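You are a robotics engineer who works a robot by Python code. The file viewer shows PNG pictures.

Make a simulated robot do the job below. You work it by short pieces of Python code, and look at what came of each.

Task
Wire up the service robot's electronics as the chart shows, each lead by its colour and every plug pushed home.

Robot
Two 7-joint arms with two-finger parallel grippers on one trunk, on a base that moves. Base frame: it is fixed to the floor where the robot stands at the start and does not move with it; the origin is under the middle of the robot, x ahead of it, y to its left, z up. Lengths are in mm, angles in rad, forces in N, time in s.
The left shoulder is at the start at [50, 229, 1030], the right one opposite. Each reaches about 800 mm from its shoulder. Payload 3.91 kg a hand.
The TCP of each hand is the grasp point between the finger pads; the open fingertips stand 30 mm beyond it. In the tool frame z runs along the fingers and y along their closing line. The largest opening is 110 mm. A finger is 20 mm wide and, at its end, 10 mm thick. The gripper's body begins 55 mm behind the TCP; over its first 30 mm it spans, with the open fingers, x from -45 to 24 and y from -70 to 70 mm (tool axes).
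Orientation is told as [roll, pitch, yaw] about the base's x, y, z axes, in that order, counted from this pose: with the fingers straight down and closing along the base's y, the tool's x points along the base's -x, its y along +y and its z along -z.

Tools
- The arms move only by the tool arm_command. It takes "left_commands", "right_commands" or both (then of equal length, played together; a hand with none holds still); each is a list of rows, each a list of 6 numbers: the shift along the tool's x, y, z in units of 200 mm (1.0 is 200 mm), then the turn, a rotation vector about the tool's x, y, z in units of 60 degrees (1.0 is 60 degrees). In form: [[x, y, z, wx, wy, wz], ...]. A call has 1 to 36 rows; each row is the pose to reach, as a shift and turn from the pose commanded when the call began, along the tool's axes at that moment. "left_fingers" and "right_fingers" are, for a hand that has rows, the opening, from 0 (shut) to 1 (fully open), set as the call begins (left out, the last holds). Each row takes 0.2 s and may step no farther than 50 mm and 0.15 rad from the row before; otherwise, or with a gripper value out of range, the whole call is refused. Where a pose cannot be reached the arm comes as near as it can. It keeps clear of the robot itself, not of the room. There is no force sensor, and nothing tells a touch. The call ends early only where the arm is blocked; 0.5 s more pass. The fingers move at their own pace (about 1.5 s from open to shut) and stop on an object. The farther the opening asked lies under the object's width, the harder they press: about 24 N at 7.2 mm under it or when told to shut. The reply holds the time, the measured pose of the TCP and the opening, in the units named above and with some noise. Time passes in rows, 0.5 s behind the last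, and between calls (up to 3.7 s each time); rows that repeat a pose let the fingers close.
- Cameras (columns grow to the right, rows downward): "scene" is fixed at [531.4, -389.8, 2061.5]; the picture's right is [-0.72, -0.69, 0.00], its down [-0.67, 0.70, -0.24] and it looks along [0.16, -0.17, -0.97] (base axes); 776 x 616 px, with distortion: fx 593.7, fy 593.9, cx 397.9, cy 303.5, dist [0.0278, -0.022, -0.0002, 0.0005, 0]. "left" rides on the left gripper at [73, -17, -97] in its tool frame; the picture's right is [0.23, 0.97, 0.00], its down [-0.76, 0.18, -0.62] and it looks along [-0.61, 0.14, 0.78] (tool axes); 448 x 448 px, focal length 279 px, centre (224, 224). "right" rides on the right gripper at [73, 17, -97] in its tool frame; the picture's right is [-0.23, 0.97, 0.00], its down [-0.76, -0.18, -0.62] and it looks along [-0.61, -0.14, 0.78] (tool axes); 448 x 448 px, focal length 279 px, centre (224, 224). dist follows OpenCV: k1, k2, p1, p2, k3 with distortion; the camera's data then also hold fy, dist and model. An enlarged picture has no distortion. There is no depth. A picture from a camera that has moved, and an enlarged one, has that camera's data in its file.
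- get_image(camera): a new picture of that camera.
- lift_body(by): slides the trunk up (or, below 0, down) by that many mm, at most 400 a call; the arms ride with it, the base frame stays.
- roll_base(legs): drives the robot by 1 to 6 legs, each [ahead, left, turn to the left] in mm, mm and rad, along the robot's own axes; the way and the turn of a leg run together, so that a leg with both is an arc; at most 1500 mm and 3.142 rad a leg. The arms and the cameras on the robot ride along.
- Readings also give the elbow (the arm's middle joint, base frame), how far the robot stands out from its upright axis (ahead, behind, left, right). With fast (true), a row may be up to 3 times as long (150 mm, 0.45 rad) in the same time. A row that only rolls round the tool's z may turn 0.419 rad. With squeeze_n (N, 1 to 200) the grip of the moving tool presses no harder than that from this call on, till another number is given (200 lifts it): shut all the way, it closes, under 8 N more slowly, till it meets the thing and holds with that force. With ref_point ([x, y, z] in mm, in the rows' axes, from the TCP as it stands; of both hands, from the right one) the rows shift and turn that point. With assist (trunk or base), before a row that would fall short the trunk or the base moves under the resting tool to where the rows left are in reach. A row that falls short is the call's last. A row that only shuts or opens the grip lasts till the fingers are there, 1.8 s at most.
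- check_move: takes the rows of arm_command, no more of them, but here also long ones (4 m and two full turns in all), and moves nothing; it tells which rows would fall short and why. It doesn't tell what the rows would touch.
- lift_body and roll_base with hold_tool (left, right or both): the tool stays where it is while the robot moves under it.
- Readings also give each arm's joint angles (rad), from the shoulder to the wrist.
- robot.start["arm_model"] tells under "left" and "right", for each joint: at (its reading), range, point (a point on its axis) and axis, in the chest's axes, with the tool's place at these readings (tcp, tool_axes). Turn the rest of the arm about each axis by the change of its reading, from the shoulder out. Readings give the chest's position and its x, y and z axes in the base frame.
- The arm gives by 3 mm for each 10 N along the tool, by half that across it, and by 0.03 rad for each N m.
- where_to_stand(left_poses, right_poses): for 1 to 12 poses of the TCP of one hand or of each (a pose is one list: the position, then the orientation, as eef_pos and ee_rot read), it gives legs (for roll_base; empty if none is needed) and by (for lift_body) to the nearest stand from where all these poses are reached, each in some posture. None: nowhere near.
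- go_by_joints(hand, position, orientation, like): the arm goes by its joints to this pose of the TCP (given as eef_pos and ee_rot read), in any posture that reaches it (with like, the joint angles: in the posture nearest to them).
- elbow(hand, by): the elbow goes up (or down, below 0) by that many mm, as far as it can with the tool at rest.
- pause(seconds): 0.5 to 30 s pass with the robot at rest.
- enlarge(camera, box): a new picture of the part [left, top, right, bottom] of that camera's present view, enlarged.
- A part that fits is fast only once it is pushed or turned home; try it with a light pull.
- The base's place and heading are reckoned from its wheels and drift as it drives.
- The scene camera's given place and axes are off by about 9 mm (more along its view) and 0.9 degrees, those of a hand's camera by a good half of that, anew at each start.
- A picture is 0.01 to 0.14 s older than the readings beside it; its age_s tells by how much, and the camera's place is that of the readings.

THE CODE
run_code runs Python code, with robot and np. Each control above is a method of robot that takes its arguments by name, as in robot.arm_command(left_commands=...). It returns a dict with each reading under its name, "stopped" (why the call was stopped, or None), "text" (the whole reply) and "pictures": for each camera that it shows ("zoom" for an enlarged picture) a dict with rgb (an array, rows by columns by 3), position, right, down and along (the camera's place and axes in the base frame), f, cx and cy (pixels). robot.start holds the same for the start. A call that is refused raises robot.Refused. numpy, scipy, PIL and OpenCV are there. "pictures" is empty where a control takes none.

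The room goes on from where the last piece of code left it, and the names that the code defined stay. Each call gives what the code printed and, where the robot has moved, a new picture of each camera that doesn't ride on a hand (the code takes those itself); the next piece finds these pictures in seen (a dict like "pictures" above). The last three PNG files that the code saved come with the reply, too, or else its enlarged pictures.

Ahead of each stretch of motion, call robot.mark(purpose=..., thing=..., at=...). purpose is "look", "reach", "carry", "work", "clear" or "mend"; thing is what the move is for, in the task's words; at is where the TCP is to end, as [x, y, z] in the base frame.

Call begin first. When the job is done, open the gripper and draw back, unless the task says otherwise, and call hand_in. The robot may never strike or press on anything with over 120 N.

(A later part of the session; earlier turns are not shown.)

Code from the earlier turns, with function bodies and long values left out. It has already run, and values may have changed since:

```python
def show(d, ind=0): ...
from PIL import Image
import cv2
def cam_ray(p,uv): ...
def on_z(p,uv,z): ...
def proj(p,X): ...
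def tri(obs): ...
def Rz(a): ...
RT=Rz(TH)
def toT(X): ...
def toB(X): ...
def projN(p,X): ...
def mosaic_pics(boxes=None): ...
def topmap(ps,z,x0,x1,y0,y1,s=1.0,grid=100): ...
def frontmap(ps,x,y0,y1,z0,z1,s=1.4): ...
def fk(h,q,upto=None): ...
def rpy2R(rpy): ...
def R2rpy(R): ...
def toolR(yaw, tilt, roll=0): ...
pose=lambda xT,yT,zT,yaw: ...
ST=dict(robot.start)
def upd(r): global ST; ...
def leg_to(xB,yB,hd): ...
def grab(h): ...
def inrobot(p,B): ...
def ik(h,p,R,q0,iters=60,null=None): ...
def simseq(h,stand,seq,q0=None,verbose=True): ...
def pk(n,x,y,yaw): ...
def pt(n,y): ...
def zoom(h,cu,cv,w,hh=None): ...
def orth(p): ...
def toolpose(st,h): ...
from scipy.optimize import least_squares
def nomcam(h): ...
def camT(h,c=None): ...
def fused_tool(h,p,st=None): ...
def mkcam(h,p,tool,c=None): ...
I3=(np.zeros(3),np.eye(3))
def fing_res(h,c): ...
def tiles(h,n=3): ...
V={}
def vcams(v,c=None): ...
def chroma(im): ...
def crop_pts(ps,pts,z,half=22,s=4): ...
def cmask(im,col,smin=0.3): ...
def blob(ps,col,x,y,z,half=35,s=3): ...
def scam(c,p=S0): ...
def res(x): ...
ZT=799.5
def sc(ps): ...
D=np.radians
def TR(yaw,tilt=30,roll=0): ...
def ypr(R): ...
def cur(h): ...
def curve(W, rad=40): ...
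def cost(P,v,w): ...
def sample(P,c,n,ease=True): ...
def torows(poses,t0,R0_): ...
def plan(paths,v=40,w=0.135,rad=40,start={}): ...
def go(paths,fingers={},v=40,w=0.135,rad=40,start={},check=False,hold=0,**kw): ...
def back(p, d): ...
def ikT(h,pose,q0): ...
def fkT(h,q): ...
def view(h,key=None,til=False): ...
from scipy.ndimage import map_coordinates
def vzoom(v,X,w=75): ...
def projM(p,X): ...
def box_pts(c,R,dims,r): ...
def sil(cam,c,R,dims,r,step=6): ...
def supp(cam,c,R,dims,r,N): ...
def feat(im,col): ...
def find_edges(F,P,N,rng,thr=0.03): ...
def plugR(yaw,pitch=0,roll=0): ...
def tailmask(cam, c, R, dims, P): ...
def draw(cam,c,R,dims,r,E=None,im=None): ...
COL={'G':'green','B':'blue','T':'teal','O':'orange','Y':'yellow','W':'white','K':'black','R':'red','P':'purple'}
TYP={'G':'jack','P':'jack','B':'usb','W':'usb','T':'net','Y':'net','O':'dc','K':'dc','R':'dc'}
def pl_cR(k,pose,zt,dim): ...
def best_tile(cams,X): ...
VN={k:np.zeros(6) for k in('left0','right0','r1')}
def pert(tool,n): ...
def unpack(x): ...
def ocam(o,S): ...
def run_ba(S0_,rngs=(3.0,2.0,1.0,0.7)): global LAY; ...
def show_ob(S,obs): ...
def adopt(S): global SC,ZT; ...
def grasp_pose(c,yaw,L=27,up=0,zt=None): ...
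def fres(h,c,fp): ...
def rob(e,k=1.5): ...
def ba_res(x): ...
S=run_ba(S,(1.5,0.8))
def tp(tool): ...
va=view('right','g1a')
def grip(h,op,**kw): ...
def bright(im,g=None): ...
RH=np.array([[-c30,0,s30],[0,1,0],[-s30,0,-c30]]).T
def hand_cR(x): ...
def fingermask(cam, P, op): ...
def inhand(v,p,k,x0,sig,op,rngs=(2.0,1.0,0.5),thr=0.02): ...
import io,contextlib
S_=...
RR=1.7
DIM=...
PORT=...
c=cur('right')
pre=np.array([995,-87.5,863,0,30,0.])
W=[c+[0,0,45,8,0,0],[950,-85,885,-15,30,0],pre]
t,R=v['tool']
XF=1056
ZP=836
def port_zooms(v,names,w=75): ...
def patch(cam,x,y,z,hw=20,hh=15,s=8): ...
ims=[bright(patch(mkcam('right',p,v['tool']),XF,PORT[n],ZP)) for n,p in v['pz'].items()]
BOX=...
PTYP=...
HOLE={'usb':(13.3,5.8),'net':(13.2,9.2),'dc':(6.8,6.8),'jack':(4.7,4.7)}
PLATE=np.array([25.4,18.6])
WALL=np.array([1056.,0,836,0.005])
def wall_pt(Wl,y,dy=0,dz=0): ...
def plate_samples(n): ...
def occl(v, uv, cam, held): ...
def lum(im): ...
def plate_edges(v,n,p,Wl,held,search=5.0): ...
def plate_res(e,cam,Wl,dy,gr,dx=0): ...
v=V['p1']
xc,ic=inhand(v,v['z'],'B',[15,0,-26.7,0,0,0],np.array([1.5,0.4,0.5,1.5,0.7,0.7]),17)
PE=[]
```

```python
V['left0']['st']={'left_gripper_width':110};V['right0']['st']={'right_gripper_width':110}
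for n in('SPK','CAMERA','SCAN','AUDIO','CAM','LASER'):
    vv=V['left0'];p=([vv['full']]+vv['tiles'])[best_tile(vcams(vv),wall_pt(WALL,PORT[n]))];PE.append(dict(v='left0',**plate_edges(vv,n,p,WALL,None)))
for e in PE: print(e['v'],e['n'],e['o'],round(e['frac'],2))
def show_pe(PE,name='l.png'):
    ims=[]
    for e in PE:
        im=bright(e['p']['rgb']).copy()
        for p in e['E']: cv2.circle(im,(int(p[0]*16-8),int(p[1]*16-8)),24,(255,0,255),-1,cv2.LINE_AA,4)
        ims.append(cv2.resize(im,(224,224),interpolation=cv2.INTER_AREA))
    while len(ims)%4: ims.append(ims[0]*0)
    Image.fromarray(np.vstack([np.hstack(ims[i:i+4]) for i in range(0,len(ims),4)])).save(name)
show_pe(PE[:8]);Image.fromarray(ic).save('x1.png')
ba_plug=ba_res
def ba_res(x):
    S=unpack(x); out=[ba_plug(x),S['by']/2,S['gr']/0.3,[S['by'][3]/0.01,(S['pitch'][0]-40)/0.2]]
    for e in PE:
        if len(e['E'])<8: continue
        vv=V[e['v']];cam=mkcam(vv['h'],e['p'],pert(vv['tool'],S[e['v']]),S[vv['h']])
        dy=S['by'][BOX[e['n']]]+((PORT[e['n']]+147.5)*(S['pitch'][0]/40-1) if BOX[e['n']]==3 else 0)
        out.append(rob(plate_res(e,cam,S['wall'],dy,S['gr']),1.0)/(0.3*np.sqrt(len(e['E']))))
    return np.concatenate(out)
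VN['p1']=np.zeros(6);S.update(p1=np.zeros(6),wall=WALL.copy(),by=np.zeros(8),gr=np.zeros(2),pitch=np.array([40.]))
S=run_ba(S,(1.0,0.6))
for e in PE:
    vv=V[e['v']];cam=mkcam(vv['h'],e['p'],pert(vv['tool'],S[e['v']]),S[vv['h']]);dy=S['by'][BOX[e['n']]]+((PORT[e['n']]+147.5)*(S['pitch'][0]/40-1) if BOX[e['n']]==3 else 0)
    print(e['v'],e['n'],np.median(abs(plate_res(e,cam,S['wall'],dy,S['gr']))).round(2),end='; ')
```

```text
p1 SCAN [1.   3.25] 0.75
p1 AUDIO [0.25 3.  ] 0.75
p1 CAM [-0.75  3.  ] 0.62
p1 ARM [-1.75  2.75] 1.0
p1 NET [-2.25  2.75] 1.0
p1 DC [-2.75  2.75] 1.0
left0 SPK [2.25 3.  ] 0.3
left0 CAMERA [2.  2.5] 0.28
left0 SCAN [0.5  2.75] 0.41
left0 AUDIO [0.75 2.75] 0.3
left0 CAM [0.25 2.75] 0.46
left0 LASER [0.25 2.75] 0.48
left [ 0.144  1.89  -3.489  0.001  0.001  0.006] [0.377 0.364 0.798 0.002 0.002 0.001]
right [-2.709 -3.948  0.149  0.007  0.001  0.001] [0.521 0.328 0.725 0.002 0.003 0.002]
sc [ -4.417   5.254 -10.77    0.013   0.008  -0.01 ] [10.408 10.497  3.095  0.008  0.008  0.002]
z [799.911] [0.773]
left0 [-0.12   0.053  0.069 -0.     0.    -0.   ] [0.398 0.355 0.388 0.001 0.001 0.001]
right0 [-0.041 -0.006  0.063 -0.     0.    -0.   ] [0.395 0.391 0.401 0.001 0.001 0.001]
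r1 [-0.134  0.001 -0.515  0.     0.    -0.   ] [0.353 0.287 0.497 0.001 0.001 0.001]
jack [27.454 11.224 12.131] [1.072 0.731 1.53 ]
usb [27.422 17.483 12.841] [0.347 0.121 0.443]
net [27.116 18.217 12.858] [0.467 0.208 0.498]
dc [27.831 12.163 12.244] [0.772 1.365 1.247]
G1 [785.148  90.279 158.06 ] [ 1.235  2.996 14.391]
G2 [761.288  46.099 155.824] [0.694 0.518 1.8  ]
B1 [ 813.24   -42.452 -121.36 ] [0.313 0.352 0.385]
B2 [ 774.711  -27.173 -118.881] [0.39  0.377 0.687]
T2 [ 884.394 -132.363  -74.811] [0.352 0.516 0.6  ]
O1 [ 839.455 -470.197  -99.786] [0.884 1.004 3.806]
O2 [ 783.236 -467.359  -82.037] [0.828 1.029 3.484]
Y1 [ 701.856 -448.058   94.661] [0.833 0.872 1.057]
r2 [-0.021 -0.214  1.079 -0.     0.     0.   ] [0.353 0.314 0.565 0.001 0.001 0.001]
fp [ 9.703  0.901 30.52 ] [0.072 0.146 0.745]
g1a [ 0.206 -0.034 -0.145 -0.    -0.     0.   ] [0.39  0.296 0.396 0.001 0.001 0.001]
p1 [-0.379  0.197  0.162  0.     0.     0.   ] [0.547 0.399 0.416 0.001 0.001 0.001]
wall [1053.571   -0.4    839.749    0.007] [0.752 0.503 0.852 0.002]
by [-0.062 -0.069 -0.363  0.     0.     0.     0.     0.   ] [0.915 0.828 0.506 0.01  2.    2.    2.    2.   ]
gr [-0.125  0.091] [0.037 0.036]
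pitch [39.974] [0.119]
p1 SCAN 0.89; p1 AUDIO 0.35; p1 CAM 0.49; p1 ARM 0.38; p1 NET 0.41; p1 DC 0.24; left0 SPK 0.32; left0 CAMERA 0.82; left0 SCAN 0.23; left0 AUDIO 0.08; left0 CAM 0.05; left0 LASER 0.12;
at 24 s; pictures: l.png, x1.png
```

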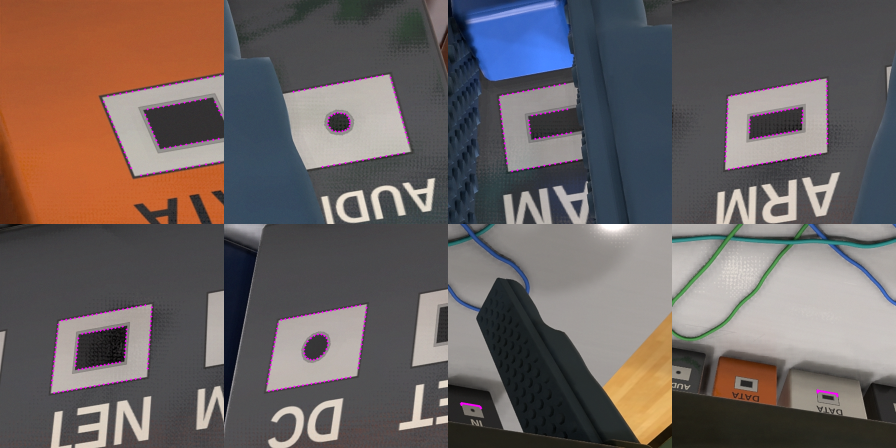

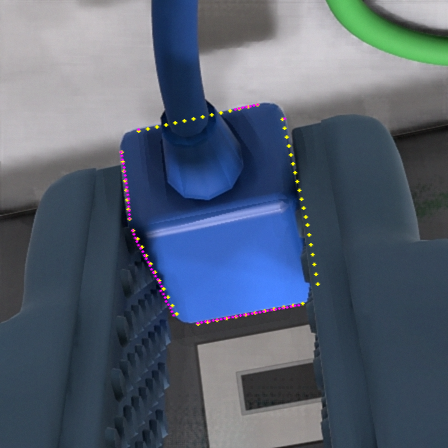

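```python
ba_2=ba_res
def ba_res(x):
    S=unpack(x); return np.r_[ba_2(x),(S['z'][0]-800)/0.3,(S['wall'][2]-S['z'][0]-40)/0.1,(S['pitch'][0]-40)/0.02]
with contextlib.redirect_stdout(io.StringIO()): S=run_ba(S,(0.6,))
adopt(S);WALL=S['wall'].copy();print(S['left'],S['right'],S['wall'],S['z'],S['usb'],S['p1'],S['g1a'])
DIM['usb']=np.array([27.4,17.55,12.5])
xa,ia=inhand(va,va['z'],'B',[15,0,ZT+6.25-833.0,0,0,0],np.array([3,3,0.4,0.1,3,0.1]),31);print(xa)
xc,ic=inhand(v,v['z'],'B',[xa[0],0,xa[2],0,0,0],np.array([1.0,0.4,0.3,0.7,0.5,0.5]),17);print(xc)
TIP={'usb':11,'net':13,'dc':10,'jack':15}
def aim(tool,x,k,n,Wl,gap,dy=0):
    # tool pose that puts the plug's front face gap mm before socket n, square to the wall
    dim=DIM[TYP[k[0]]];c,Rp=hand_cR(x);face=c+Rp[:,0]*dim[0]/2
    Rw=plugR(-np.degrees(Wl[3]));Rt=Rw@RH.T
    return np.r_[toT(wall_pt(Wl,PORT[n],dy)-Rw[:,0]*gap-Rt@(face+(Rp[:,0]-RH[:,0])*TIP[TYP[k[0]]]*0.7)),ypr(Rt)]
est=tp(pert(v['tool'],S['p1']));tg=aim(None,xc,'B','CAM',WALL,14);print(est,tg)
go({'right':[tg+[-8,0,0,0,0,0],tg]},start={'right':est},v=8,rad=6)
v=view('right','p2'); t,R=v['tool']; v['z']=vzoom(v,t+R@[0,0,26],100);v['pz']=port_zooms(v,['AUDIO','LASER','ARM','NET','DC'],90)
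def fit_wall(v,pz,Wl,held,verbose=True):
    pe=[plate_edges(v,n,p,Wl,held) for n,p in pz.items()];pe=[e for e in pe if len(e['E'])>=14]
    def f(x):
        out=[x[:3]/[4,4,0.5],[x[3]/0.004],x[4:7]/0.0012,x[7:15]/BYS]
        for e in pe:
            cam=mkcam(v['h'],e['p'],pert(v['tool'],np.r_[0,0,0,x[4:7]]))
            out.append(rob(plate_res(e,cam,Wl+x[:4],x[7+BOX[e['n']]],GR),1.0)/(0.3*np.sqrt(len(e['E']))))
        return np.concatenate(out)
    s=least_squares(f,np.zeros(15),x_scale=np.r_[1,1,1,.003,.001,.001,.001,np.ones(8)]);x=s.x
    if verbose: print('wall',Wl+x[:4],'rot',x[4:7]*1000,'by',x[7:].round(2),[(e['n'],len(e['E']),float(np.median(abs(plate_res(e,mkcam(v['h'],e['p'],pert(v['tool'],np.r_[0,0,0,x[4:7]])),Wl+x[:4],x[7+BOX[e['n']]],GR))).round(1))) for e in pe])
    return Wl+x[:4],x[7:],tp(pert(v['tool'],np.r_[0,0,0,x[4:7]])),pe
GR=S['gr'].copy();BYS=np.array([.7,.7,.5,.01,2,2,2,2])
xc,ic=inhand(v,v['z'],'B',xc,np.array([1.0,0.4,0.3,0.7,0.5,0.5]),17);print(xc)
W2,by,est,pe=fit_wall(v,v['pz'],WALL,(xc,DIM['usb']));print(est,aim(None,xc,'B','CAM',W2,14))
Image.fromarray(np.hstack([bright(v['full']['rgb']),ic])).save('l.png')
```

```text
[ 0.172  1.876 -3.6    0.001  0.001  0.006] [-2.682 -3.935  0.042  0.007  0.001  0.001] [1053.623   -0.409  839.801    0.007] [799.817] [27.409 17.496 12.879] [-0.317  0.218  0.165  0.     0.     0.   ] [ 0.241 -0.028 -0.22  -0.    -0.     0.   ]
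[ 14.886   0.266 -27.118  -0.022  -0.175   0.001]
[ 16.17   -0.183 -26.988  -1.226   0.125  -0.077]
[993.931 -88.843 863.435  -0.082  30.003  -0.13 ] [1009.157  -87.471  867.247   -0.394   30.       0.   ]
right rows 4 at [1009.296  -85.348  867.3     -0.647   29.966   -0.05 ] grip 16.9 q [1.939, 0.49, -2.047, 1.719, -1.819, 1.066, -1.798]
[ 16.184  -0.154 -26.918  -1.511   0.197  -0.14 ]
wall [1054.503   -0.271  839.525    0.011] rot [-0.066  0.023  0.354] by [0. 0. 0. 0. 0. 0. 0. 0.] [('AUDIO', 65, 0.2), ('LASER', 38, 0.2), ('ARM', 100, 0.3), ('NET', 108, 0.4), ('DC', 67, 0.3)]
[1009.535  -85.31   866.783   -0.589   29.926   -0.105] [1009.688  -87.22   867.007   -0.615   30.       0.   ]
at 25 s; pictures: scene, l.png
```

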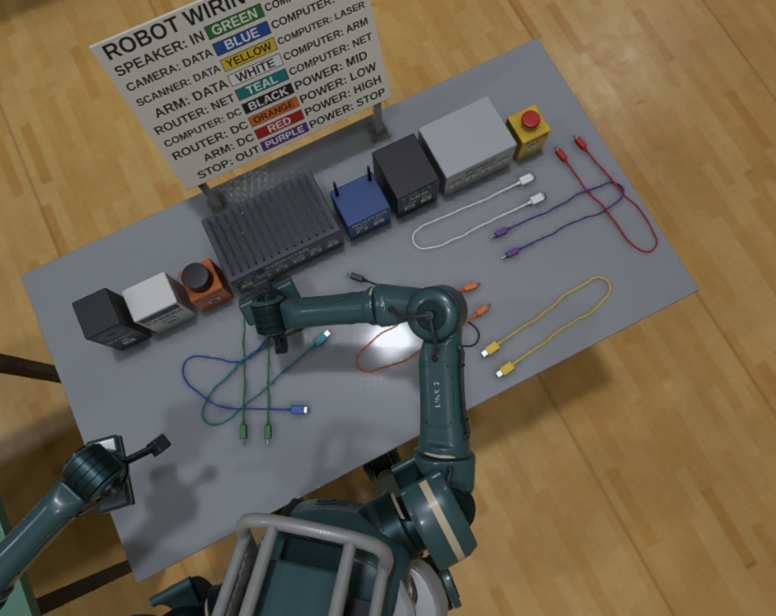

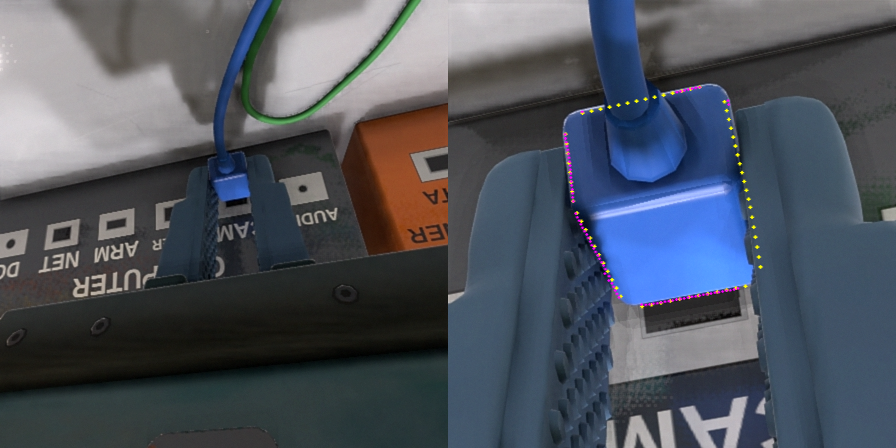

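```python
CMD={'right':np.array([1009.8,-85.5,867.2,-0.5,30,0]),'left':None}
def mv(paths,fingers={},**kw):
    r=go(paths,fingers,start={h:CMD[h] for h in paths if CMD[h] is not None},**kw)
    if not kw.get('check'):
        for h,W in paths.items(): CMD[h]=np.r_[W[-1],np.zeros(6-len(W[-1]))].astype(float)
    return r
def nudge(h,ds,fingers=None,**kw):
    # explicit rows: list of pose offsets from the commanded pose
    c0=CMD[h];ps=[c0+np.r_[d,np.zeros(6-len(d))] for d in ds];a={h+'_commands':torows(ps,toB(c0[:3]),TR(*c0[3:]))}
    if fingers is not None: a[h+'_fingers']=float(fingers/110)
    r=upd(robot.arm_command(**a,**kw));CMD[h]=ps[-1]
    print(h,'cmd',CMD[h],'err',cur(h)-CMD[h],'grip',ST[h+'_gripper_width'],r['stopped'] or '');return r
def check(h,k,n,names,x0,Wl,gap=14,key=None):
    v=view(h,key);t,R=v['tool'];v['z']=vzoom(v,t+R@[0,0,26],100);v['pz']=port_zooms(v,names,90)
    x,ic=inhand(v,v['z'],k,x0,np.array([1.0,0.4,0.3,0.7,0.5,0.5]),ST[h+'_gripper_width'])
    W2,by,est,pe=fit_wall(v,v['pz'],Wl,(x,DIM[TYP[k[0]]]))
    tg=aim(None,x,k,n,W2,gap,by[BOX[n]]);print('inhand',x,'\nest',est,'to go',tg-est)
    v.update(x=x,ic=ic,W=W2,by=by,est=est,d=tg-est,pe=pe);return v
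nudge('right',[[0.5,-1.0,0],[1.0,-1.8,-0.1]])
v=check('right','B','CAM',['AUDIO','LASER','ARM','NET','DC'],xc,WALL,0)
Image.fromarray(v['ic']).save('l.png')
```

```text
right cmd [1010.8  -87.3  867.1   -0.5   30.     0. ] err [-0.001  0.996 -0.7   -0.147 -0.034 -0.05 ] grip 16.9 
wall [1055.113    0.443  838.894    0.009] rot [-0.29  -0.03   0.192] by [0. 0. 0. 0. 0. 0. 0. 0.] [('AUDIO', 68, 0.2), ('LASER', 32, 0.1), ('ARM', 100, 0.3), ('NET', 108, 0.4), ('DC', 70, 0.3)]
inhand [ 16.078  -0.132 -26.836  -1.723   0.295  -0.232] 
est [1011.013  -86.365  866.012   -0.633   29.963   -0.121] to go [13.56  -0.406  0.361  0.124  0.037  0.121]
at 26 s; pictures: scene, l.png
```

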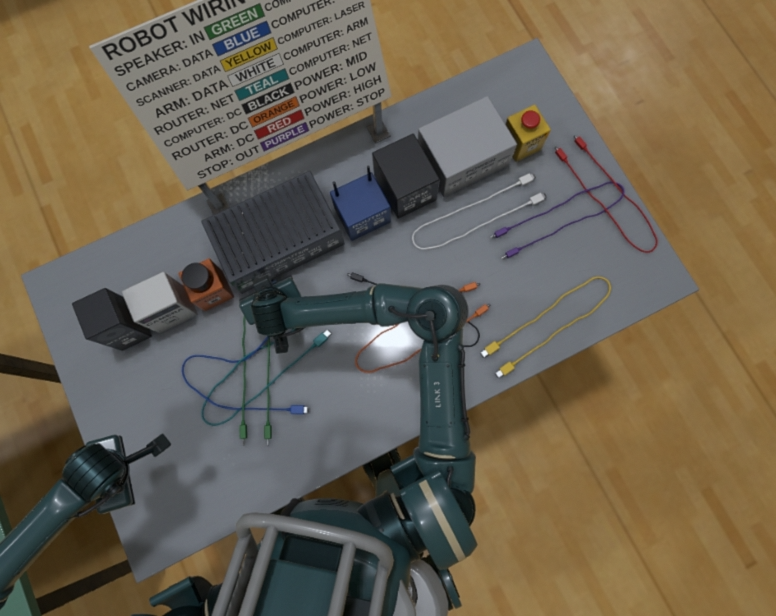

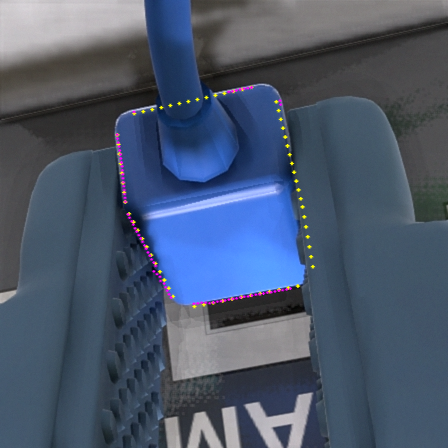

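```python
robot.mark(purpose='work',thing='push the blue plug home in COMPUTER: CAM',at=list(map(float,toB([1024.5,-87.7,867]))))
nudge('right',[[2,-0.35,0.15],[5,-0.4,0.2],[8.5,-0.45,0.2],[12,-0.5,0.2],[14.3,-0.5,0.2],[15.5,-0.5,0.2]])
v2=check('right','B','CAM',['AUDIO','LASER','ARM','NET','DC'],v['x'],WALL,0)
Image.fromarray(np.hstack([bright(v2['full']['rgb']),v2['ic']])).save('l.png')
```

```text
right cmd [1026.3  -87.8  867.3   -0.5   30.     0. ] err [-5.153 -0.8    0.2   -0.088 -0.607 -0.15 ] grip 16.9 
wall [1054.92    -0.98   839.416    0.01 ] rot [0.145 0.011 0.275] by [ 0.  0.  0. -0.  0.  0.  0.  0.] [('AUDIO', 76, 0.3), ('LASER', 66, 0.5), ('ARM', 100, 0.5), ('NET', 108, 0.6)]
inhand [ 15.913  -0.085 -26.802  -2.112   0.386  -0.342] 
est [1022.127  -88.135  867.33    -0.524   29.339   -0.18 ] to go [ 2.33  -0.114 -0.324 -0.036  0.661  0.18 ]
at 27 s; pictures: scene, l.png
```

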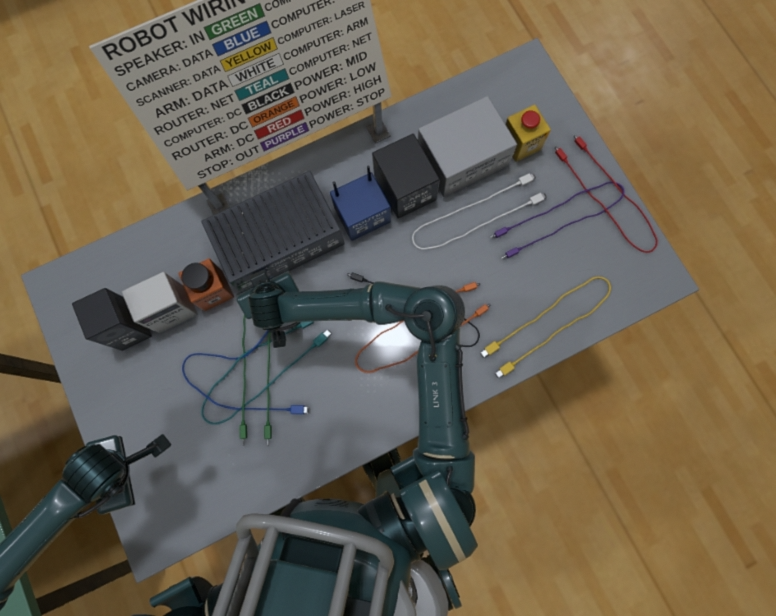

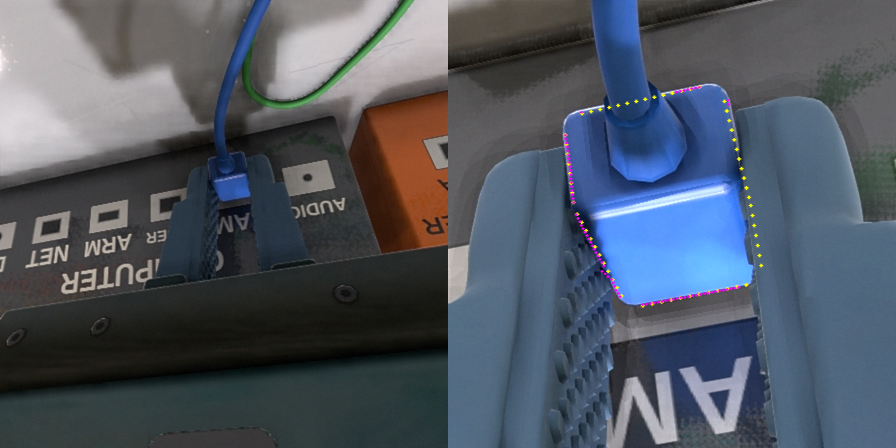

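```python
nudge('right',[[1.5,0,0],[3,0,0]])
v3=check('right','B','CAM',['AUDIO','LASER','ARM','NET','DC'],v2['x'],WALL,0)
Image.fromarray(np.hstack([v2['ic'],v3['ic']])).save('l.png')
```

```text
right cmd [1029.3  -87.8  867.3   -0.5   30.     0. ] err [-4.518  1.221  1.5    0.027 -0.836 -0.15 ] grip 16.9 
wall [1055.563   -0.04   839.656    0.009] rot [ 0.579 -0.1    0.239] by [-0.  0.  0.  0.  0.  0.  0.  0.] [('AUDIO', 77, 0.2), ('LASER', 71, 0.5), ('ARM', 100, 0.5), ('NET', 108, 0.6)]
inhand [ 15.761  -0.046 -26.812  -2.777   0.48   -0.475] 
est [1025.74   -87.31   867.405   -0.468   29.212   -0.124] to go [-0.433 -0.087  0.1   -0.069  0.788  0.124]
at 28 s; pictures: scene, l.png
```

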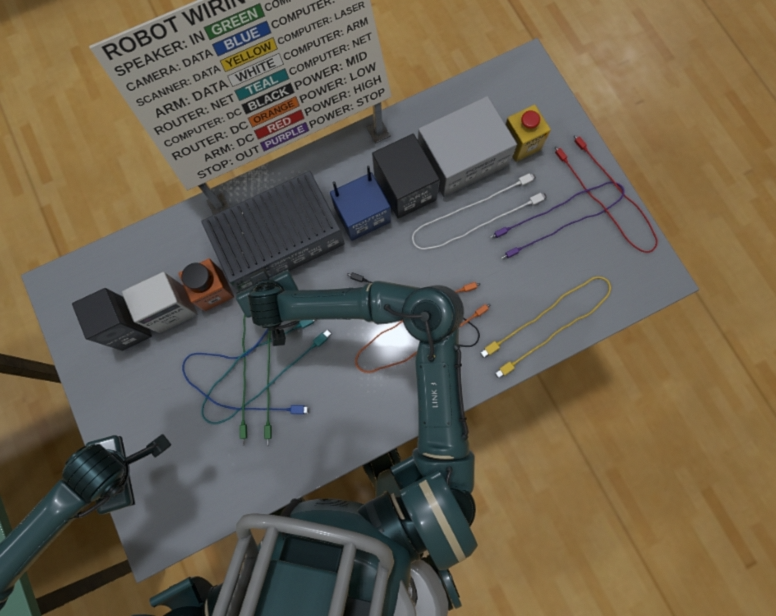

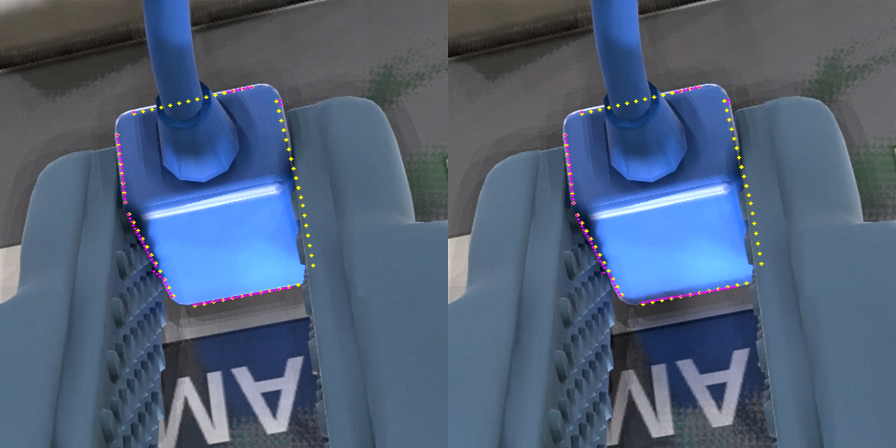

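```python
nudge('right',[[1.3,0,0],[2.5,0,0]])
v4=check('right','B','CAM',['AUDIO','LASER','ARM','NET','DC'],v2['x'],WALL,0)
Image.fromarray(np.hstack([v3['ic'],v4['ic']])).save('l.png')
```

```text
right cmd [1031.8  -87.8  867.3   -0.5   30.     0. ] err [-5.26   0.143 -0.    -0.028 -0.836 -0.25 ] grip 16.9 
wall [1055.068   -0.199  839.03     0.009] rot [ 0.6   -0.198  0.193] by [0. 0. 0. 0. 0. 0. 0. 0.] [('AUDIO', 79, 0.3), ('LASER', 73, 0.5), ('ARM', 100, 0.5), ('NET', 108, 0.6)]
inhand [ 15.743  -0.041 -26.843  -2.874   0.463  -0.461] 
est [1026.533  -87.422  866.654   -0.514   29.202   -0.205] to go [-1.659 -0.147  0.292  0.006  0.798  0.205]
at 29 s; pictures: scene, l.png
```

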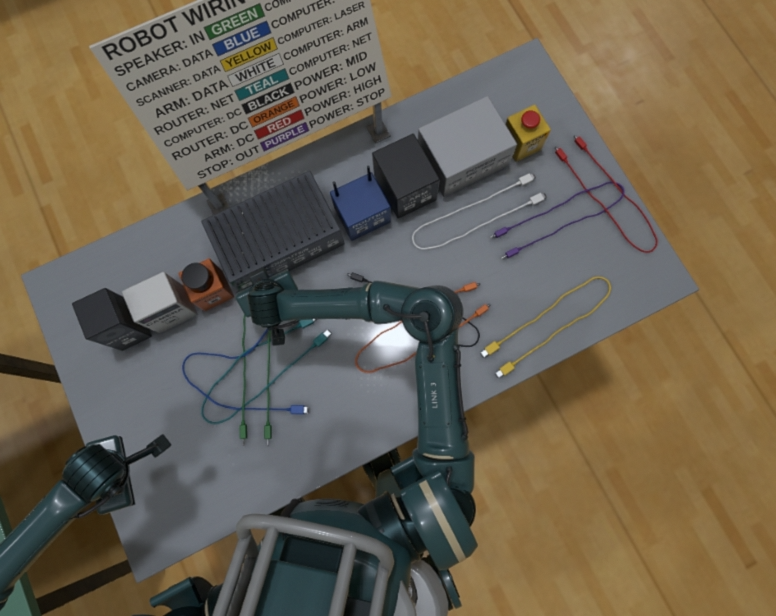

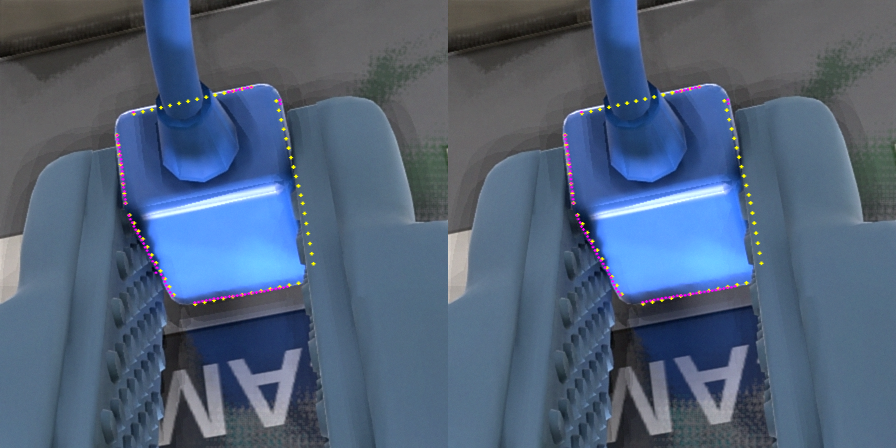

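```python
nudge('right',[[2,0,0]])
v5=check('right','B','CAM',['AUDIO','LASER','ARM','NET','DC'],v2['x'],WALL,0)
Image.fromarray(np.hstack([v4['ic'],v5['ic']])).save('l.png')
```

```text
right cmd [1033.8  -87.8  867.3   -0.5   30.     0. ] err [-7.005  0.02   0.2    0.058 -1.18  -0.201] grip 16.9 
wall [1055.248    0.019  839.808    0.009] rot [-0.308  0.177  0.219] by [0. 0. 0. 0. 0. 0. 0. 0.] [('AUDIO', 79, 0.3), ('LASER', 73, 0.4), ('ARM', 100, 0.4), ('NET', 108, 0.6)]
inhand [ 15.711  -0.047 -26.858  -2.818   0.435  -0.414] 
est [1026.911  -87.324  867.696   -0.403   28.783   -0.226] to go [-1.85  -0.003  0.022 -0.123  1.217  0.226]
at 29 s; pictures: scene, l.png
```

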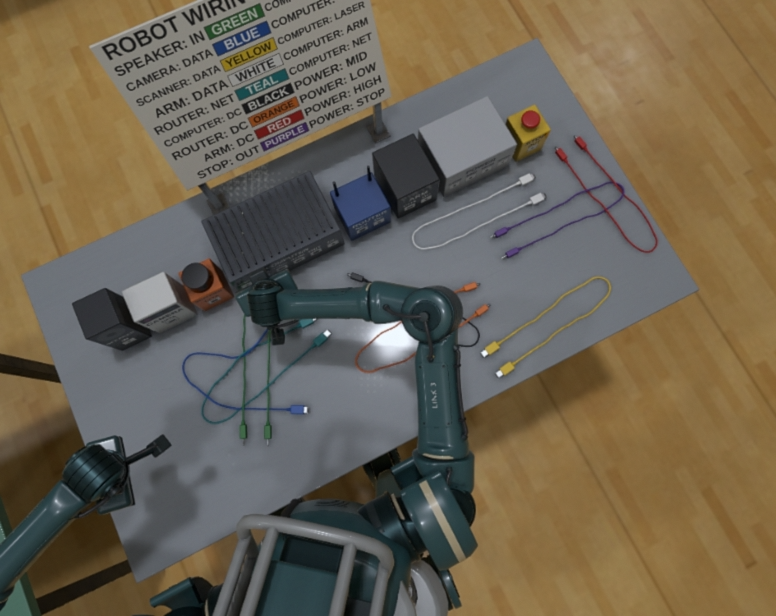

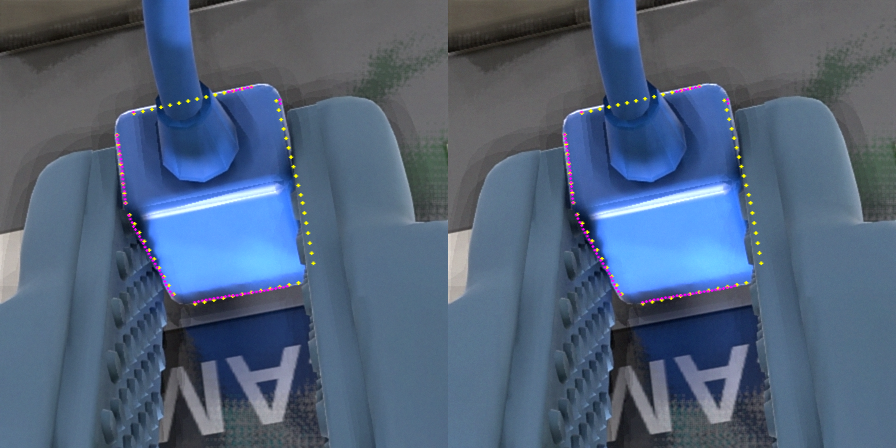

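```python
robot.mark(purpose='work',thing='light pull on the blue plug',at=list(map(float,toB([1025,-87.7,867]))))
nudge('right',[[-4.5,0,0],[-8.6,0,0]])
v6=check('right','B','CAM',['AUDIO','LASER','ARM','NET','DC'],v2['x'],WALL,0)
Image.fromarray(np.hstack([v5['ic'],v6['ic']])).save('l.png')
print(cur('left'))
```

```text
right cmd [1025.2  -87.8  867.3   -0.5   30.     0. ] err [ 1.09  -0.051 -0.4    0.025 -0.206  0.05 ] grip 16.9 
wall [1055.577   -0.655  839.952    0.011] rot [-0.213  0.284  0.347] by [ 0.  0.  0. -0.  0.  0.  0.  0.] [('AUDIO', 79, 0.2), ('LASER', 73, 0.5), ('ARM', 100, 0.5), ('NET', 108, 0.6)]
inhand [ 15.718  -0.034 -26.851  -2.772   0.43   -0.41 ] 
est [1026.606  -88.096  867.313   -0.465   29.806   -0.024] to go [-1.353  0.125  0.525 -0.14   0.194  0.024]
[ 790.198  261.504 1000.5     79.912   14.897    0.111]
at 30 s; pictures: scene, l.png
```

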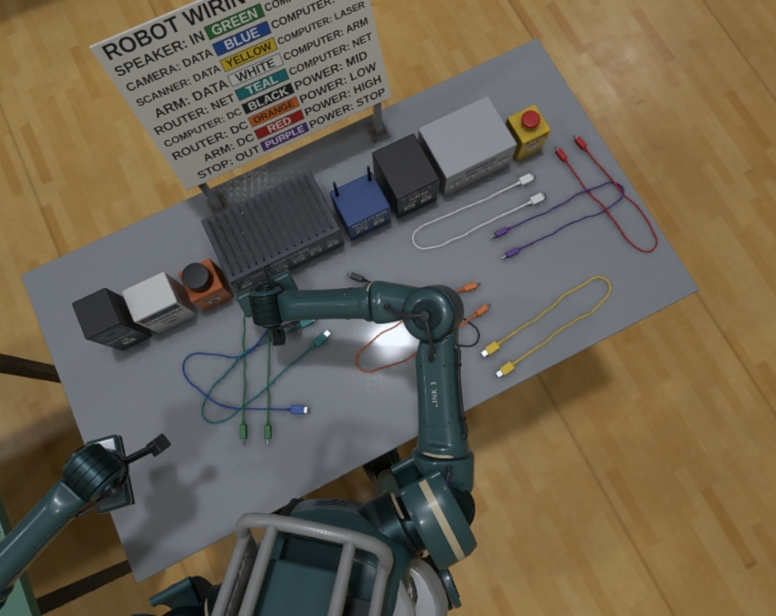

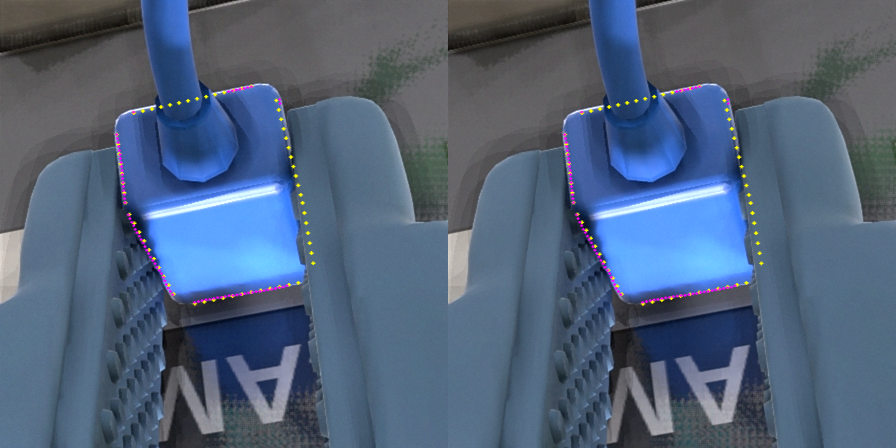

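```python
CMD['left']=np.array([790.3,261,999.8,80,15,0.])
robot.mark(purpose='clear',thing='blue plug in COMPUTER: CAM',at=list(map(float,toB([860,-270,950]))))
grip('right',27)
gp=grasp_pose([785.2,90.2],157.5,27.4)
c=CMD['right']
P={'right':[c+[-22,0,48,0,0,0],[860,-270,950,-50,30,0]],'left':[[800,110,915,150,29,0],gp+[0,0,30,0,0,0]]}
print(mv(P,check=True))
robot.mark(purpose='reach',thing='green lead, first plug',at=list(map(float,toB(gp[:3]))))
mv(P,fingers={'left':26},v=35)
def meas(h,k,pose0,w=105,rngs=(4,2,1,0.6),sig=(6,6,8,0.5),v=None,thr=0.02):
    v=view(h) if v is None else v;dim=DIM[TYP[k[0]]];x0=np.array([pose0[0],pose0[1],pose0[2],0.]);x=x0.copy()
    p=vzoom(v,toB([x[0],x[1],ZT+6]),w);cam=mkcam(h,p,v['tool']);F=feat(p['rgb'],COL[k[0]])
    cR=lambda x:(toB([x[0],x[1],ZT+dim[2]/2+x[3]]),plugR(x[2]))
    for rng in rngs:
        c,R=cR(x);P,N=sil(cam,c,R,dim,RR,4);m=tailmask(cam,c,R,dim,P);P,N=P[m],N[m]
        E,ok=find_edges(F,P,N,max(3,rng*cam['f']/projM(cam,c)[1]),thr);E,N=E[ok],N[ok]
        x=least_squares(lambda x:np.r_[rob((E*N).sum(1)-supp(cam,*cR(x),dim,RR,N),2.5)/(0.5*np.sqrt(len(E))),(x-x0)/sig],x).x
    v.update(z=p,x=x,im=draw(cam,*cR(x),dim,RR,E,bright(p['rgb'])),est=tp(v['tool']));print(k,'pose',x,'tool',v['est'],'err',v['est']-CMD[h]);return v
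DIM={'jack':np.array([27.4,11.6,12.6]),'usb':np.array([27.4,17.55,12.6]),'net':np.array([27.3,18.1,12.7]),'dc':np.array([27.5,12.1,12.5])}
m=meas('left','G',[785.2,90.2,157.5])
Image.fromarray(np.hstack([bright(m['full']['rgb']),m['im']])).save('l.png')
Image.fromarray(zoom('scene',275,275,129)['rgb']).save('x1.png')
```

```text
right grip 27.1 at [1023.842  -89.03   867.9     -0.589   29.851    0.05 ] t 30.2
every row is in reach
right rows 13 at [ 860.986 -270.974  951.2    -50.037   29.794    0.348] grip 27.1 q [2.353, 0.993, -2.142, 2.213, -1.663, 1.63, -1.164]
left rows 13 at [795.316  85.109 862.7   157.547  29.966  -0.248] grip 26.3 q [1.96, 0.23, -2.049, 1.684, -0.81, 1.527, 0.799]
G pose [784.993  89.896 154.658  -0.148] tool [796.73   84.913 862.519 157.598  29.954  -0.172] err [-1.035 -0.083  0.702  0.098 -0.046 -0.172]
at 33 s; pictures: scene, l.png, x1.png
```

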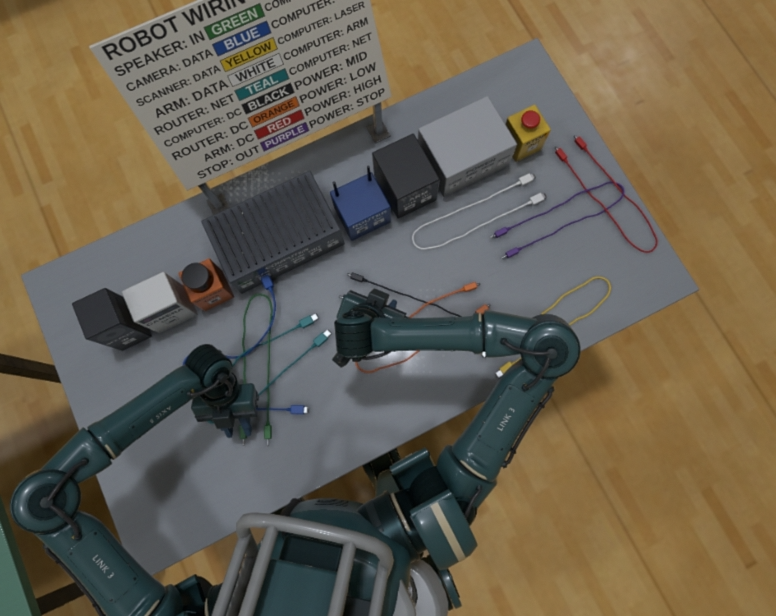

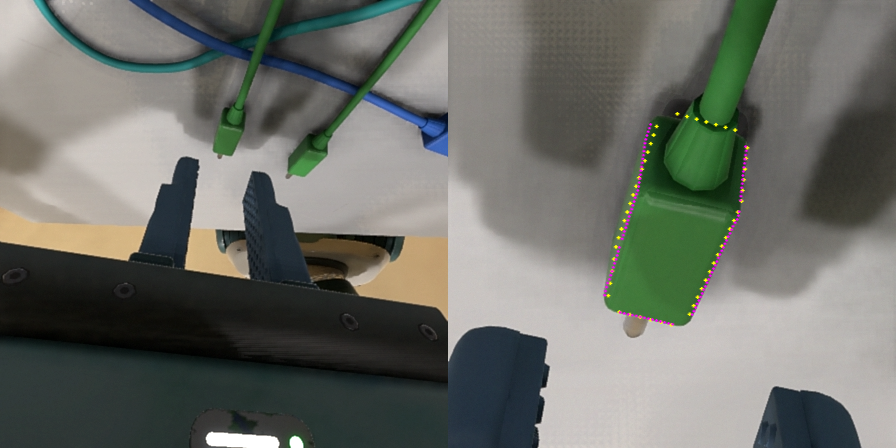

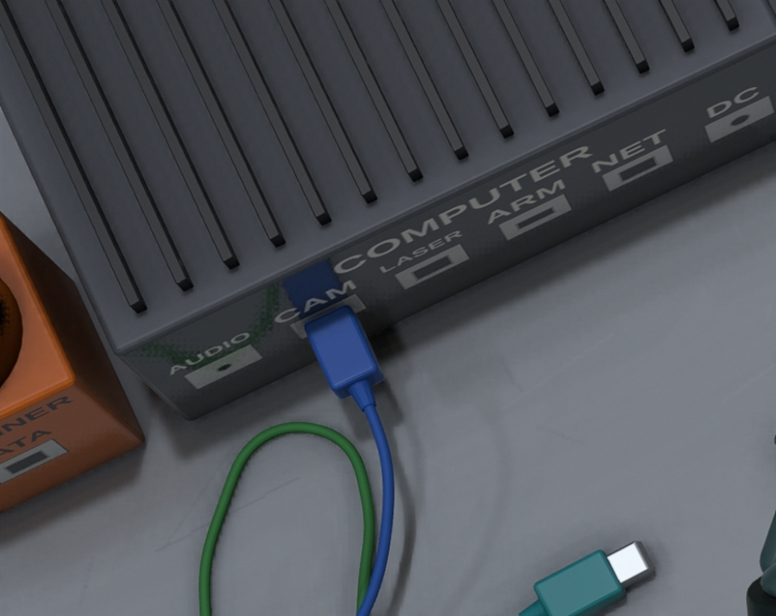

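```python
DIM['jack']=np.array([27.4,12.4,12.6])
def pick(h,k,m,zc=832.2):
    x=m['x'];gp=grasp_pose(x,x[2],27.4);tg=CMD[h]+(gp-m['est']);tg[2]=zc;tg[4]=30;tg[5]=0;tg[3]=CMD[h][3]+((gp[3]-m['est'][3]+180)%360-180)
    c=CMD[h].copy();d=tg-c
    nudge(h,[d*np.array([.5,.5,.25,.5,.5,.5]),d*np.array([.9,.9,.6,.9,.9,.9]),d*np.array([1,1,.88,1,1,1]),d])
    va=view(h);t,R=va['tool'];va['z']=vzoom(va,t+R@[0,0,26],100)
    grip(h,0)
    vb=view(h);t,R=vb['tool'];vb['z']=vzoom(vb,t+R@[0,0,26],100)
    c0=ZT+DIM[TYP[k[0]]][2]/2-(tp(va['tool'])[2]+tp(vb['tool'])[2]+CMD[h][2]+0.4)/3
    xb,ib=inhand(vb,vb['z'],k,[13.6,0,c0,0,0,0],np.array([3,0.5,0.15,0.1,0.5,0.3]),ST[h+'_gripper_width'],rngs=(2.5,1,0.5))
    print('c0',c0,'inhand',xb);Image.fromarray(np.hstack([bright(va['z']['rgb']),ib])).save('l.png')
    return dict(x=xb,va=va,vb=vb,k=k)
m=meas('left','G',m['x'],v=m)
H=pick('left','G',m)
```

```text
G pose [784.382  90.081 156.214  -0.568] tool [796.73   84.913 862.519 157.598  29.954  -0.172] err [-1.035 -0.083  0.702  0.098 -0.046 -0.172]
left cmd [797.862  84.679 832.2   156.115  30.      0.   ] err [-1.566 -1.451 -1.3    0.257  0.138 -0.099] grip 26.3 
left grip 12.1 at [796.39   83.261 830.9   156.315  30.023  -0.099] t 35.1
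c0 -25.92977491224383 inhand [ 14.116   0.052 -25.963  -0.018  -0.107   0.101]
at 35 s; pictures: scene, l.png
```

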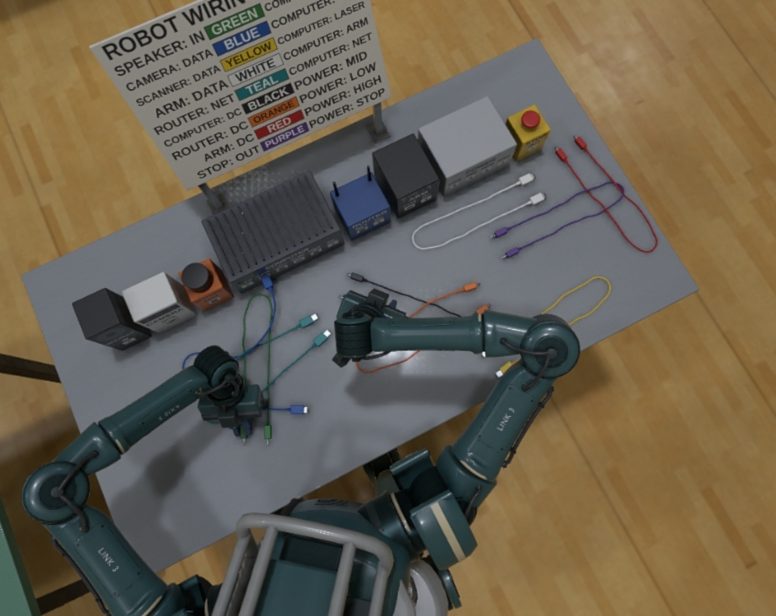

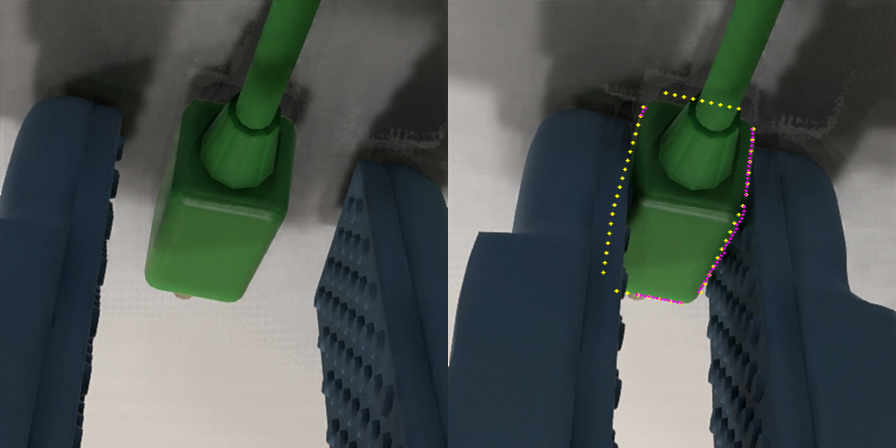

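```python
RR=1.6
DIM={'jack':np.array([27.6,12.7,11.9]),'usb':np.array([27.8,17.7,12.1]),'net':np.array([27.8,18.2,12.3]),'dc':np.array([27.6,12.7,12.0])}
WALL=np.array([1054.4,-0.3,839.7,0.008]);ZT=799.8
NAMES=list(PORT)
def fit_wall(v,pz,Wl,held,verbose=True,sig=(1.5,2,0.6)):
    pe=[plate_edges(v,n,p,Wl,held) for n,p in pz.items()];pe=[e for e in pe if len(e['E'])>=14]
    def f(x):
        out=[x[:3]/sig,[x[3]/0.004],x[4:7]/0.0012,x[7:15]/BYS]
        for e in pe:
            cam=mkcam(v['h'],e['p'],pert(v['tool'],np.r_[0,0,0,x[4:7]]))
            out.append(rob(plate_res(e,cam,Wl+x[:4],x[7+BOX[e['n']]],GR),1.0)/(0.3*np.sqrt(len(e['E']))))
        return np.concatenate(out)
    x=least_squares(f,np.zeros(15),x_scale=np.r_[1,1,1,.003,.001,.001,.001,np.ones(8)]).x
    if verbose: print('wall',Wl+x[:4],'by',{BOX[e['n']]:round(float(x[7+BOX[e['n']]]),2) for e in pe},[(e['n'],len(e['E']),float(np.median(abs(plate_res(e,mkcam(v['h'],e['p'],pert(v['tool'],np.r_[0,0,0,x[4:7]])),Wl+x[:4],x[7+BOX[e['n']]],GR))).round(1))) for e in pe])
    return Wl+x[:4],x[7:],tp(pert(v['tool'],np.r_[0,0,0,x[4:7]])),pe
FULL={'CAM'}
def check(h,H,n,names=None,Wl=None,sig=(1.5,2,0.6),refit=True,verbose=True):
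    k=H['k'];Wl=WALL if Wl is None else Wl
    if names is None: names=[q for q in NAMES if abs(PORT[q]-PORT[n])<170 and q not in FULL]
    v=view(h);t,R=v['tool'];v['z']=vzoom(v,t+R@[0,0,26],100);v['pz']=port_zooms(v,names,90)
    x,ic=inhand(v,v['z'],k,H['x'],np.array([2.0,0.4,0.15,0.1,0.4,0.3]),ST[h+'_gripper_width'],rngs=(1.0,0.5))
    if not refit: x=H['x']
    W2,by,est,pe=fit_wall(v,v['pz'],Wl,(x,DIM[TYP[k[0]]]),verbose,sig)
    tg=aim(None,x,k,n,W2,0,by[BOX[n]]);d=tg-est
    print('inhand',x[:3],'to go',d,'| face gap',round(d[0]+27*D(d[4]),2),'err',(est-CMD[h])[:3])
    v.update(x=x,ic=ic,W=W2,by=by,est=est,d=d,pe=pe);return v
def shift_of(H,v):
    # how far the plug has moved in the hand picture since the grasp (pixels)
    a,b=[feat(p['rgb'],COL[H['k'][0]]) for p in(H['vb']['z'],v['z'])]
    return a,b
def carry(h,H,n,via,vv=32,gap=None,Wl=None,other={},fingers={}):
    k=H['k'];gap=TIP[TYP[k[0]]]+7 if gap is None else gap;Wl=WALL if Wl is None else Wl
    tg=aim(None,H['x'],k,n,Wl,gap)
    P={h:via+[tg+[-28,0,2,0,0,0],tg],**other};txt=mv(P,check=True,v=vv,rad=30)
    if not txt.startswith('every'): print(txt);return None
    robot.mark(purpose='carry',thing=f"{COL[k[0]]} plug to {LABEL[n]}",at=list(map(float,toB(aim(None,H['x'],k,n,Wl,0)[:3]))))
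    mv(P,fingers,v=vv,rad=30)
    v=check(h,H,n,Wl=Wl)
    Image.fromarray(np.hstack([bright(v['full']['rgb']),v['ic']])).save('l.png');return v
LABEL={'SPK':'SPEAKER: IN','CAMERA':'CAMERA: DATA','SCAN':'SCANNER: DATA','AUDIO':'COMPUTER: AUDIO','CAM':'COMPUTER: CAM','LASER':'COMPUTER: LASER','ARM':'COMPUTER: ARM','NET':'COMPUTER: NET','DC':'COMPUTER: DC','RNET':'ROUTER: NET','RDC':'ROUTER: DC','ADATA':'ARM: DATA','ADC':'ARM: DC','LOW':'POWER: LOW','MID':'POWER: MID','HIGH':'POWER: HIGH','STOP':'POWER: STOP','OUT':'STOP: OUT'}
vb=H['vb'];H['x'],ib=inhand(vb,vb['z'],'G',[14,0,-26.2,0,0,0],np.array([3,0.5,0.15,0.1,0.5,0.3]),12.1);print(H['x'])
c=CMD['left']
v=carry('left',H,'SPK',[c+[5,8,42,-12,0,0],[880,190,885,55,30,0]])
```

```text
[ 15.308   0.089 -26.25   -0.027  -0.101   0.093]
left rows 23 at [1005.335  216.752  865.3     -0.475   29.966    0.05 ] grip 12.1 q [1.984, 0.688, -2.117, 1.791, -1.817, 0.99, -1.958]
wall [1056.13     0.837  838.349    0.004] by {0: 0.66, 1: -0.52} [('SPK', 22, 0.6), ('CAMERA', 100, 0.7)]
inhand [ 15.506   0.154 -26.309] to go [22.131  1.713  0.219  0.305  0.08  -0.093] | face gap 22.17 err [ 0.504 -0.228 -1.492]
at 40 s; pictures: scene, l.png
```

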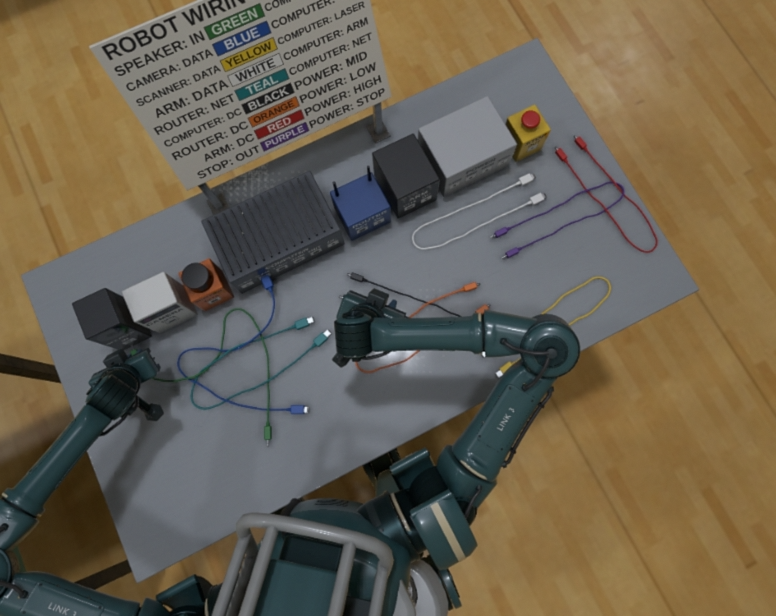

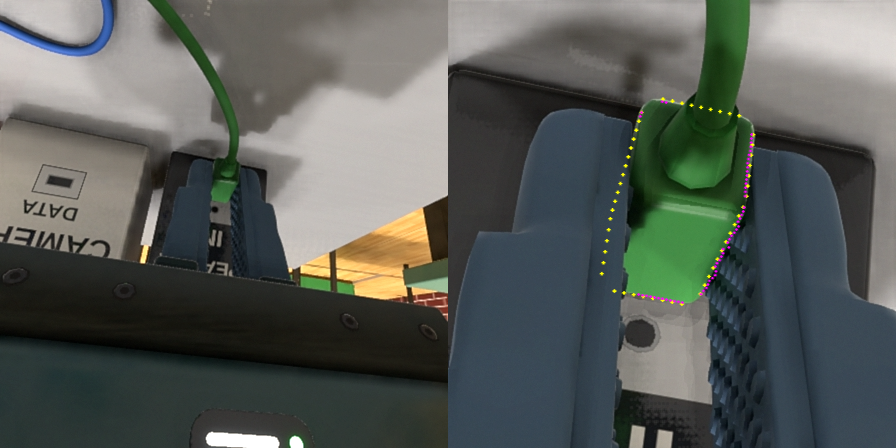

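```python
def enter(h,H,n,v,depth=7,Wl=None):
    d=v['d'];k=H['k'];L=d[0]-TIP[TYP[k[0]]]+depth;s=-(WALL if Wl is None else Wl)[3]*0
    robot.mark(purpose='work',thing=f"push the {COL[k[0]]} plug home in {LABEL[n]}",at=list(map(float,toB(CMD[h][:3]+d[:3]))))
    free=max(1.0,d[0]-TIP[TYP[k[0]]]);ang=np.r_[np.clip(d[3],-1,1)*0.7,0,0]
    xs=[free*0.25,free*0.55]+list(np.linspace(free*0.55,L,max(2,int(np.ceil((L-free*0.55)/4)))+1)[1:])
    nudge(h,[np.r_[x,d[1]*f,d[2]*f,ang*f] for x,f in zip(xs,[0.7]+[1]*20)])
    v2=check(h,H,n,Wl=v['W'],sig=(1.5,2,0.8),verbose=False);Image.fromarray(v2['ic']).save('l.png');return v2
v2=enter('left',H,'SPK',v)
```

```text
left cmd [1019.155  218.276  866.18    -0.245   30.       0.   ] err [-1.078 -1.283  0.92  -0.058  0.08   0.149] grip 12.1 
inhand [ 15.661   0.143 -26.298] to go [11.097 -1.581 -2.572  0.08  -0.074 -0.091] | face gap 11.06 err [-1.136 -1.475  1.302]
at 42 s; pictures: scene, l.png
```

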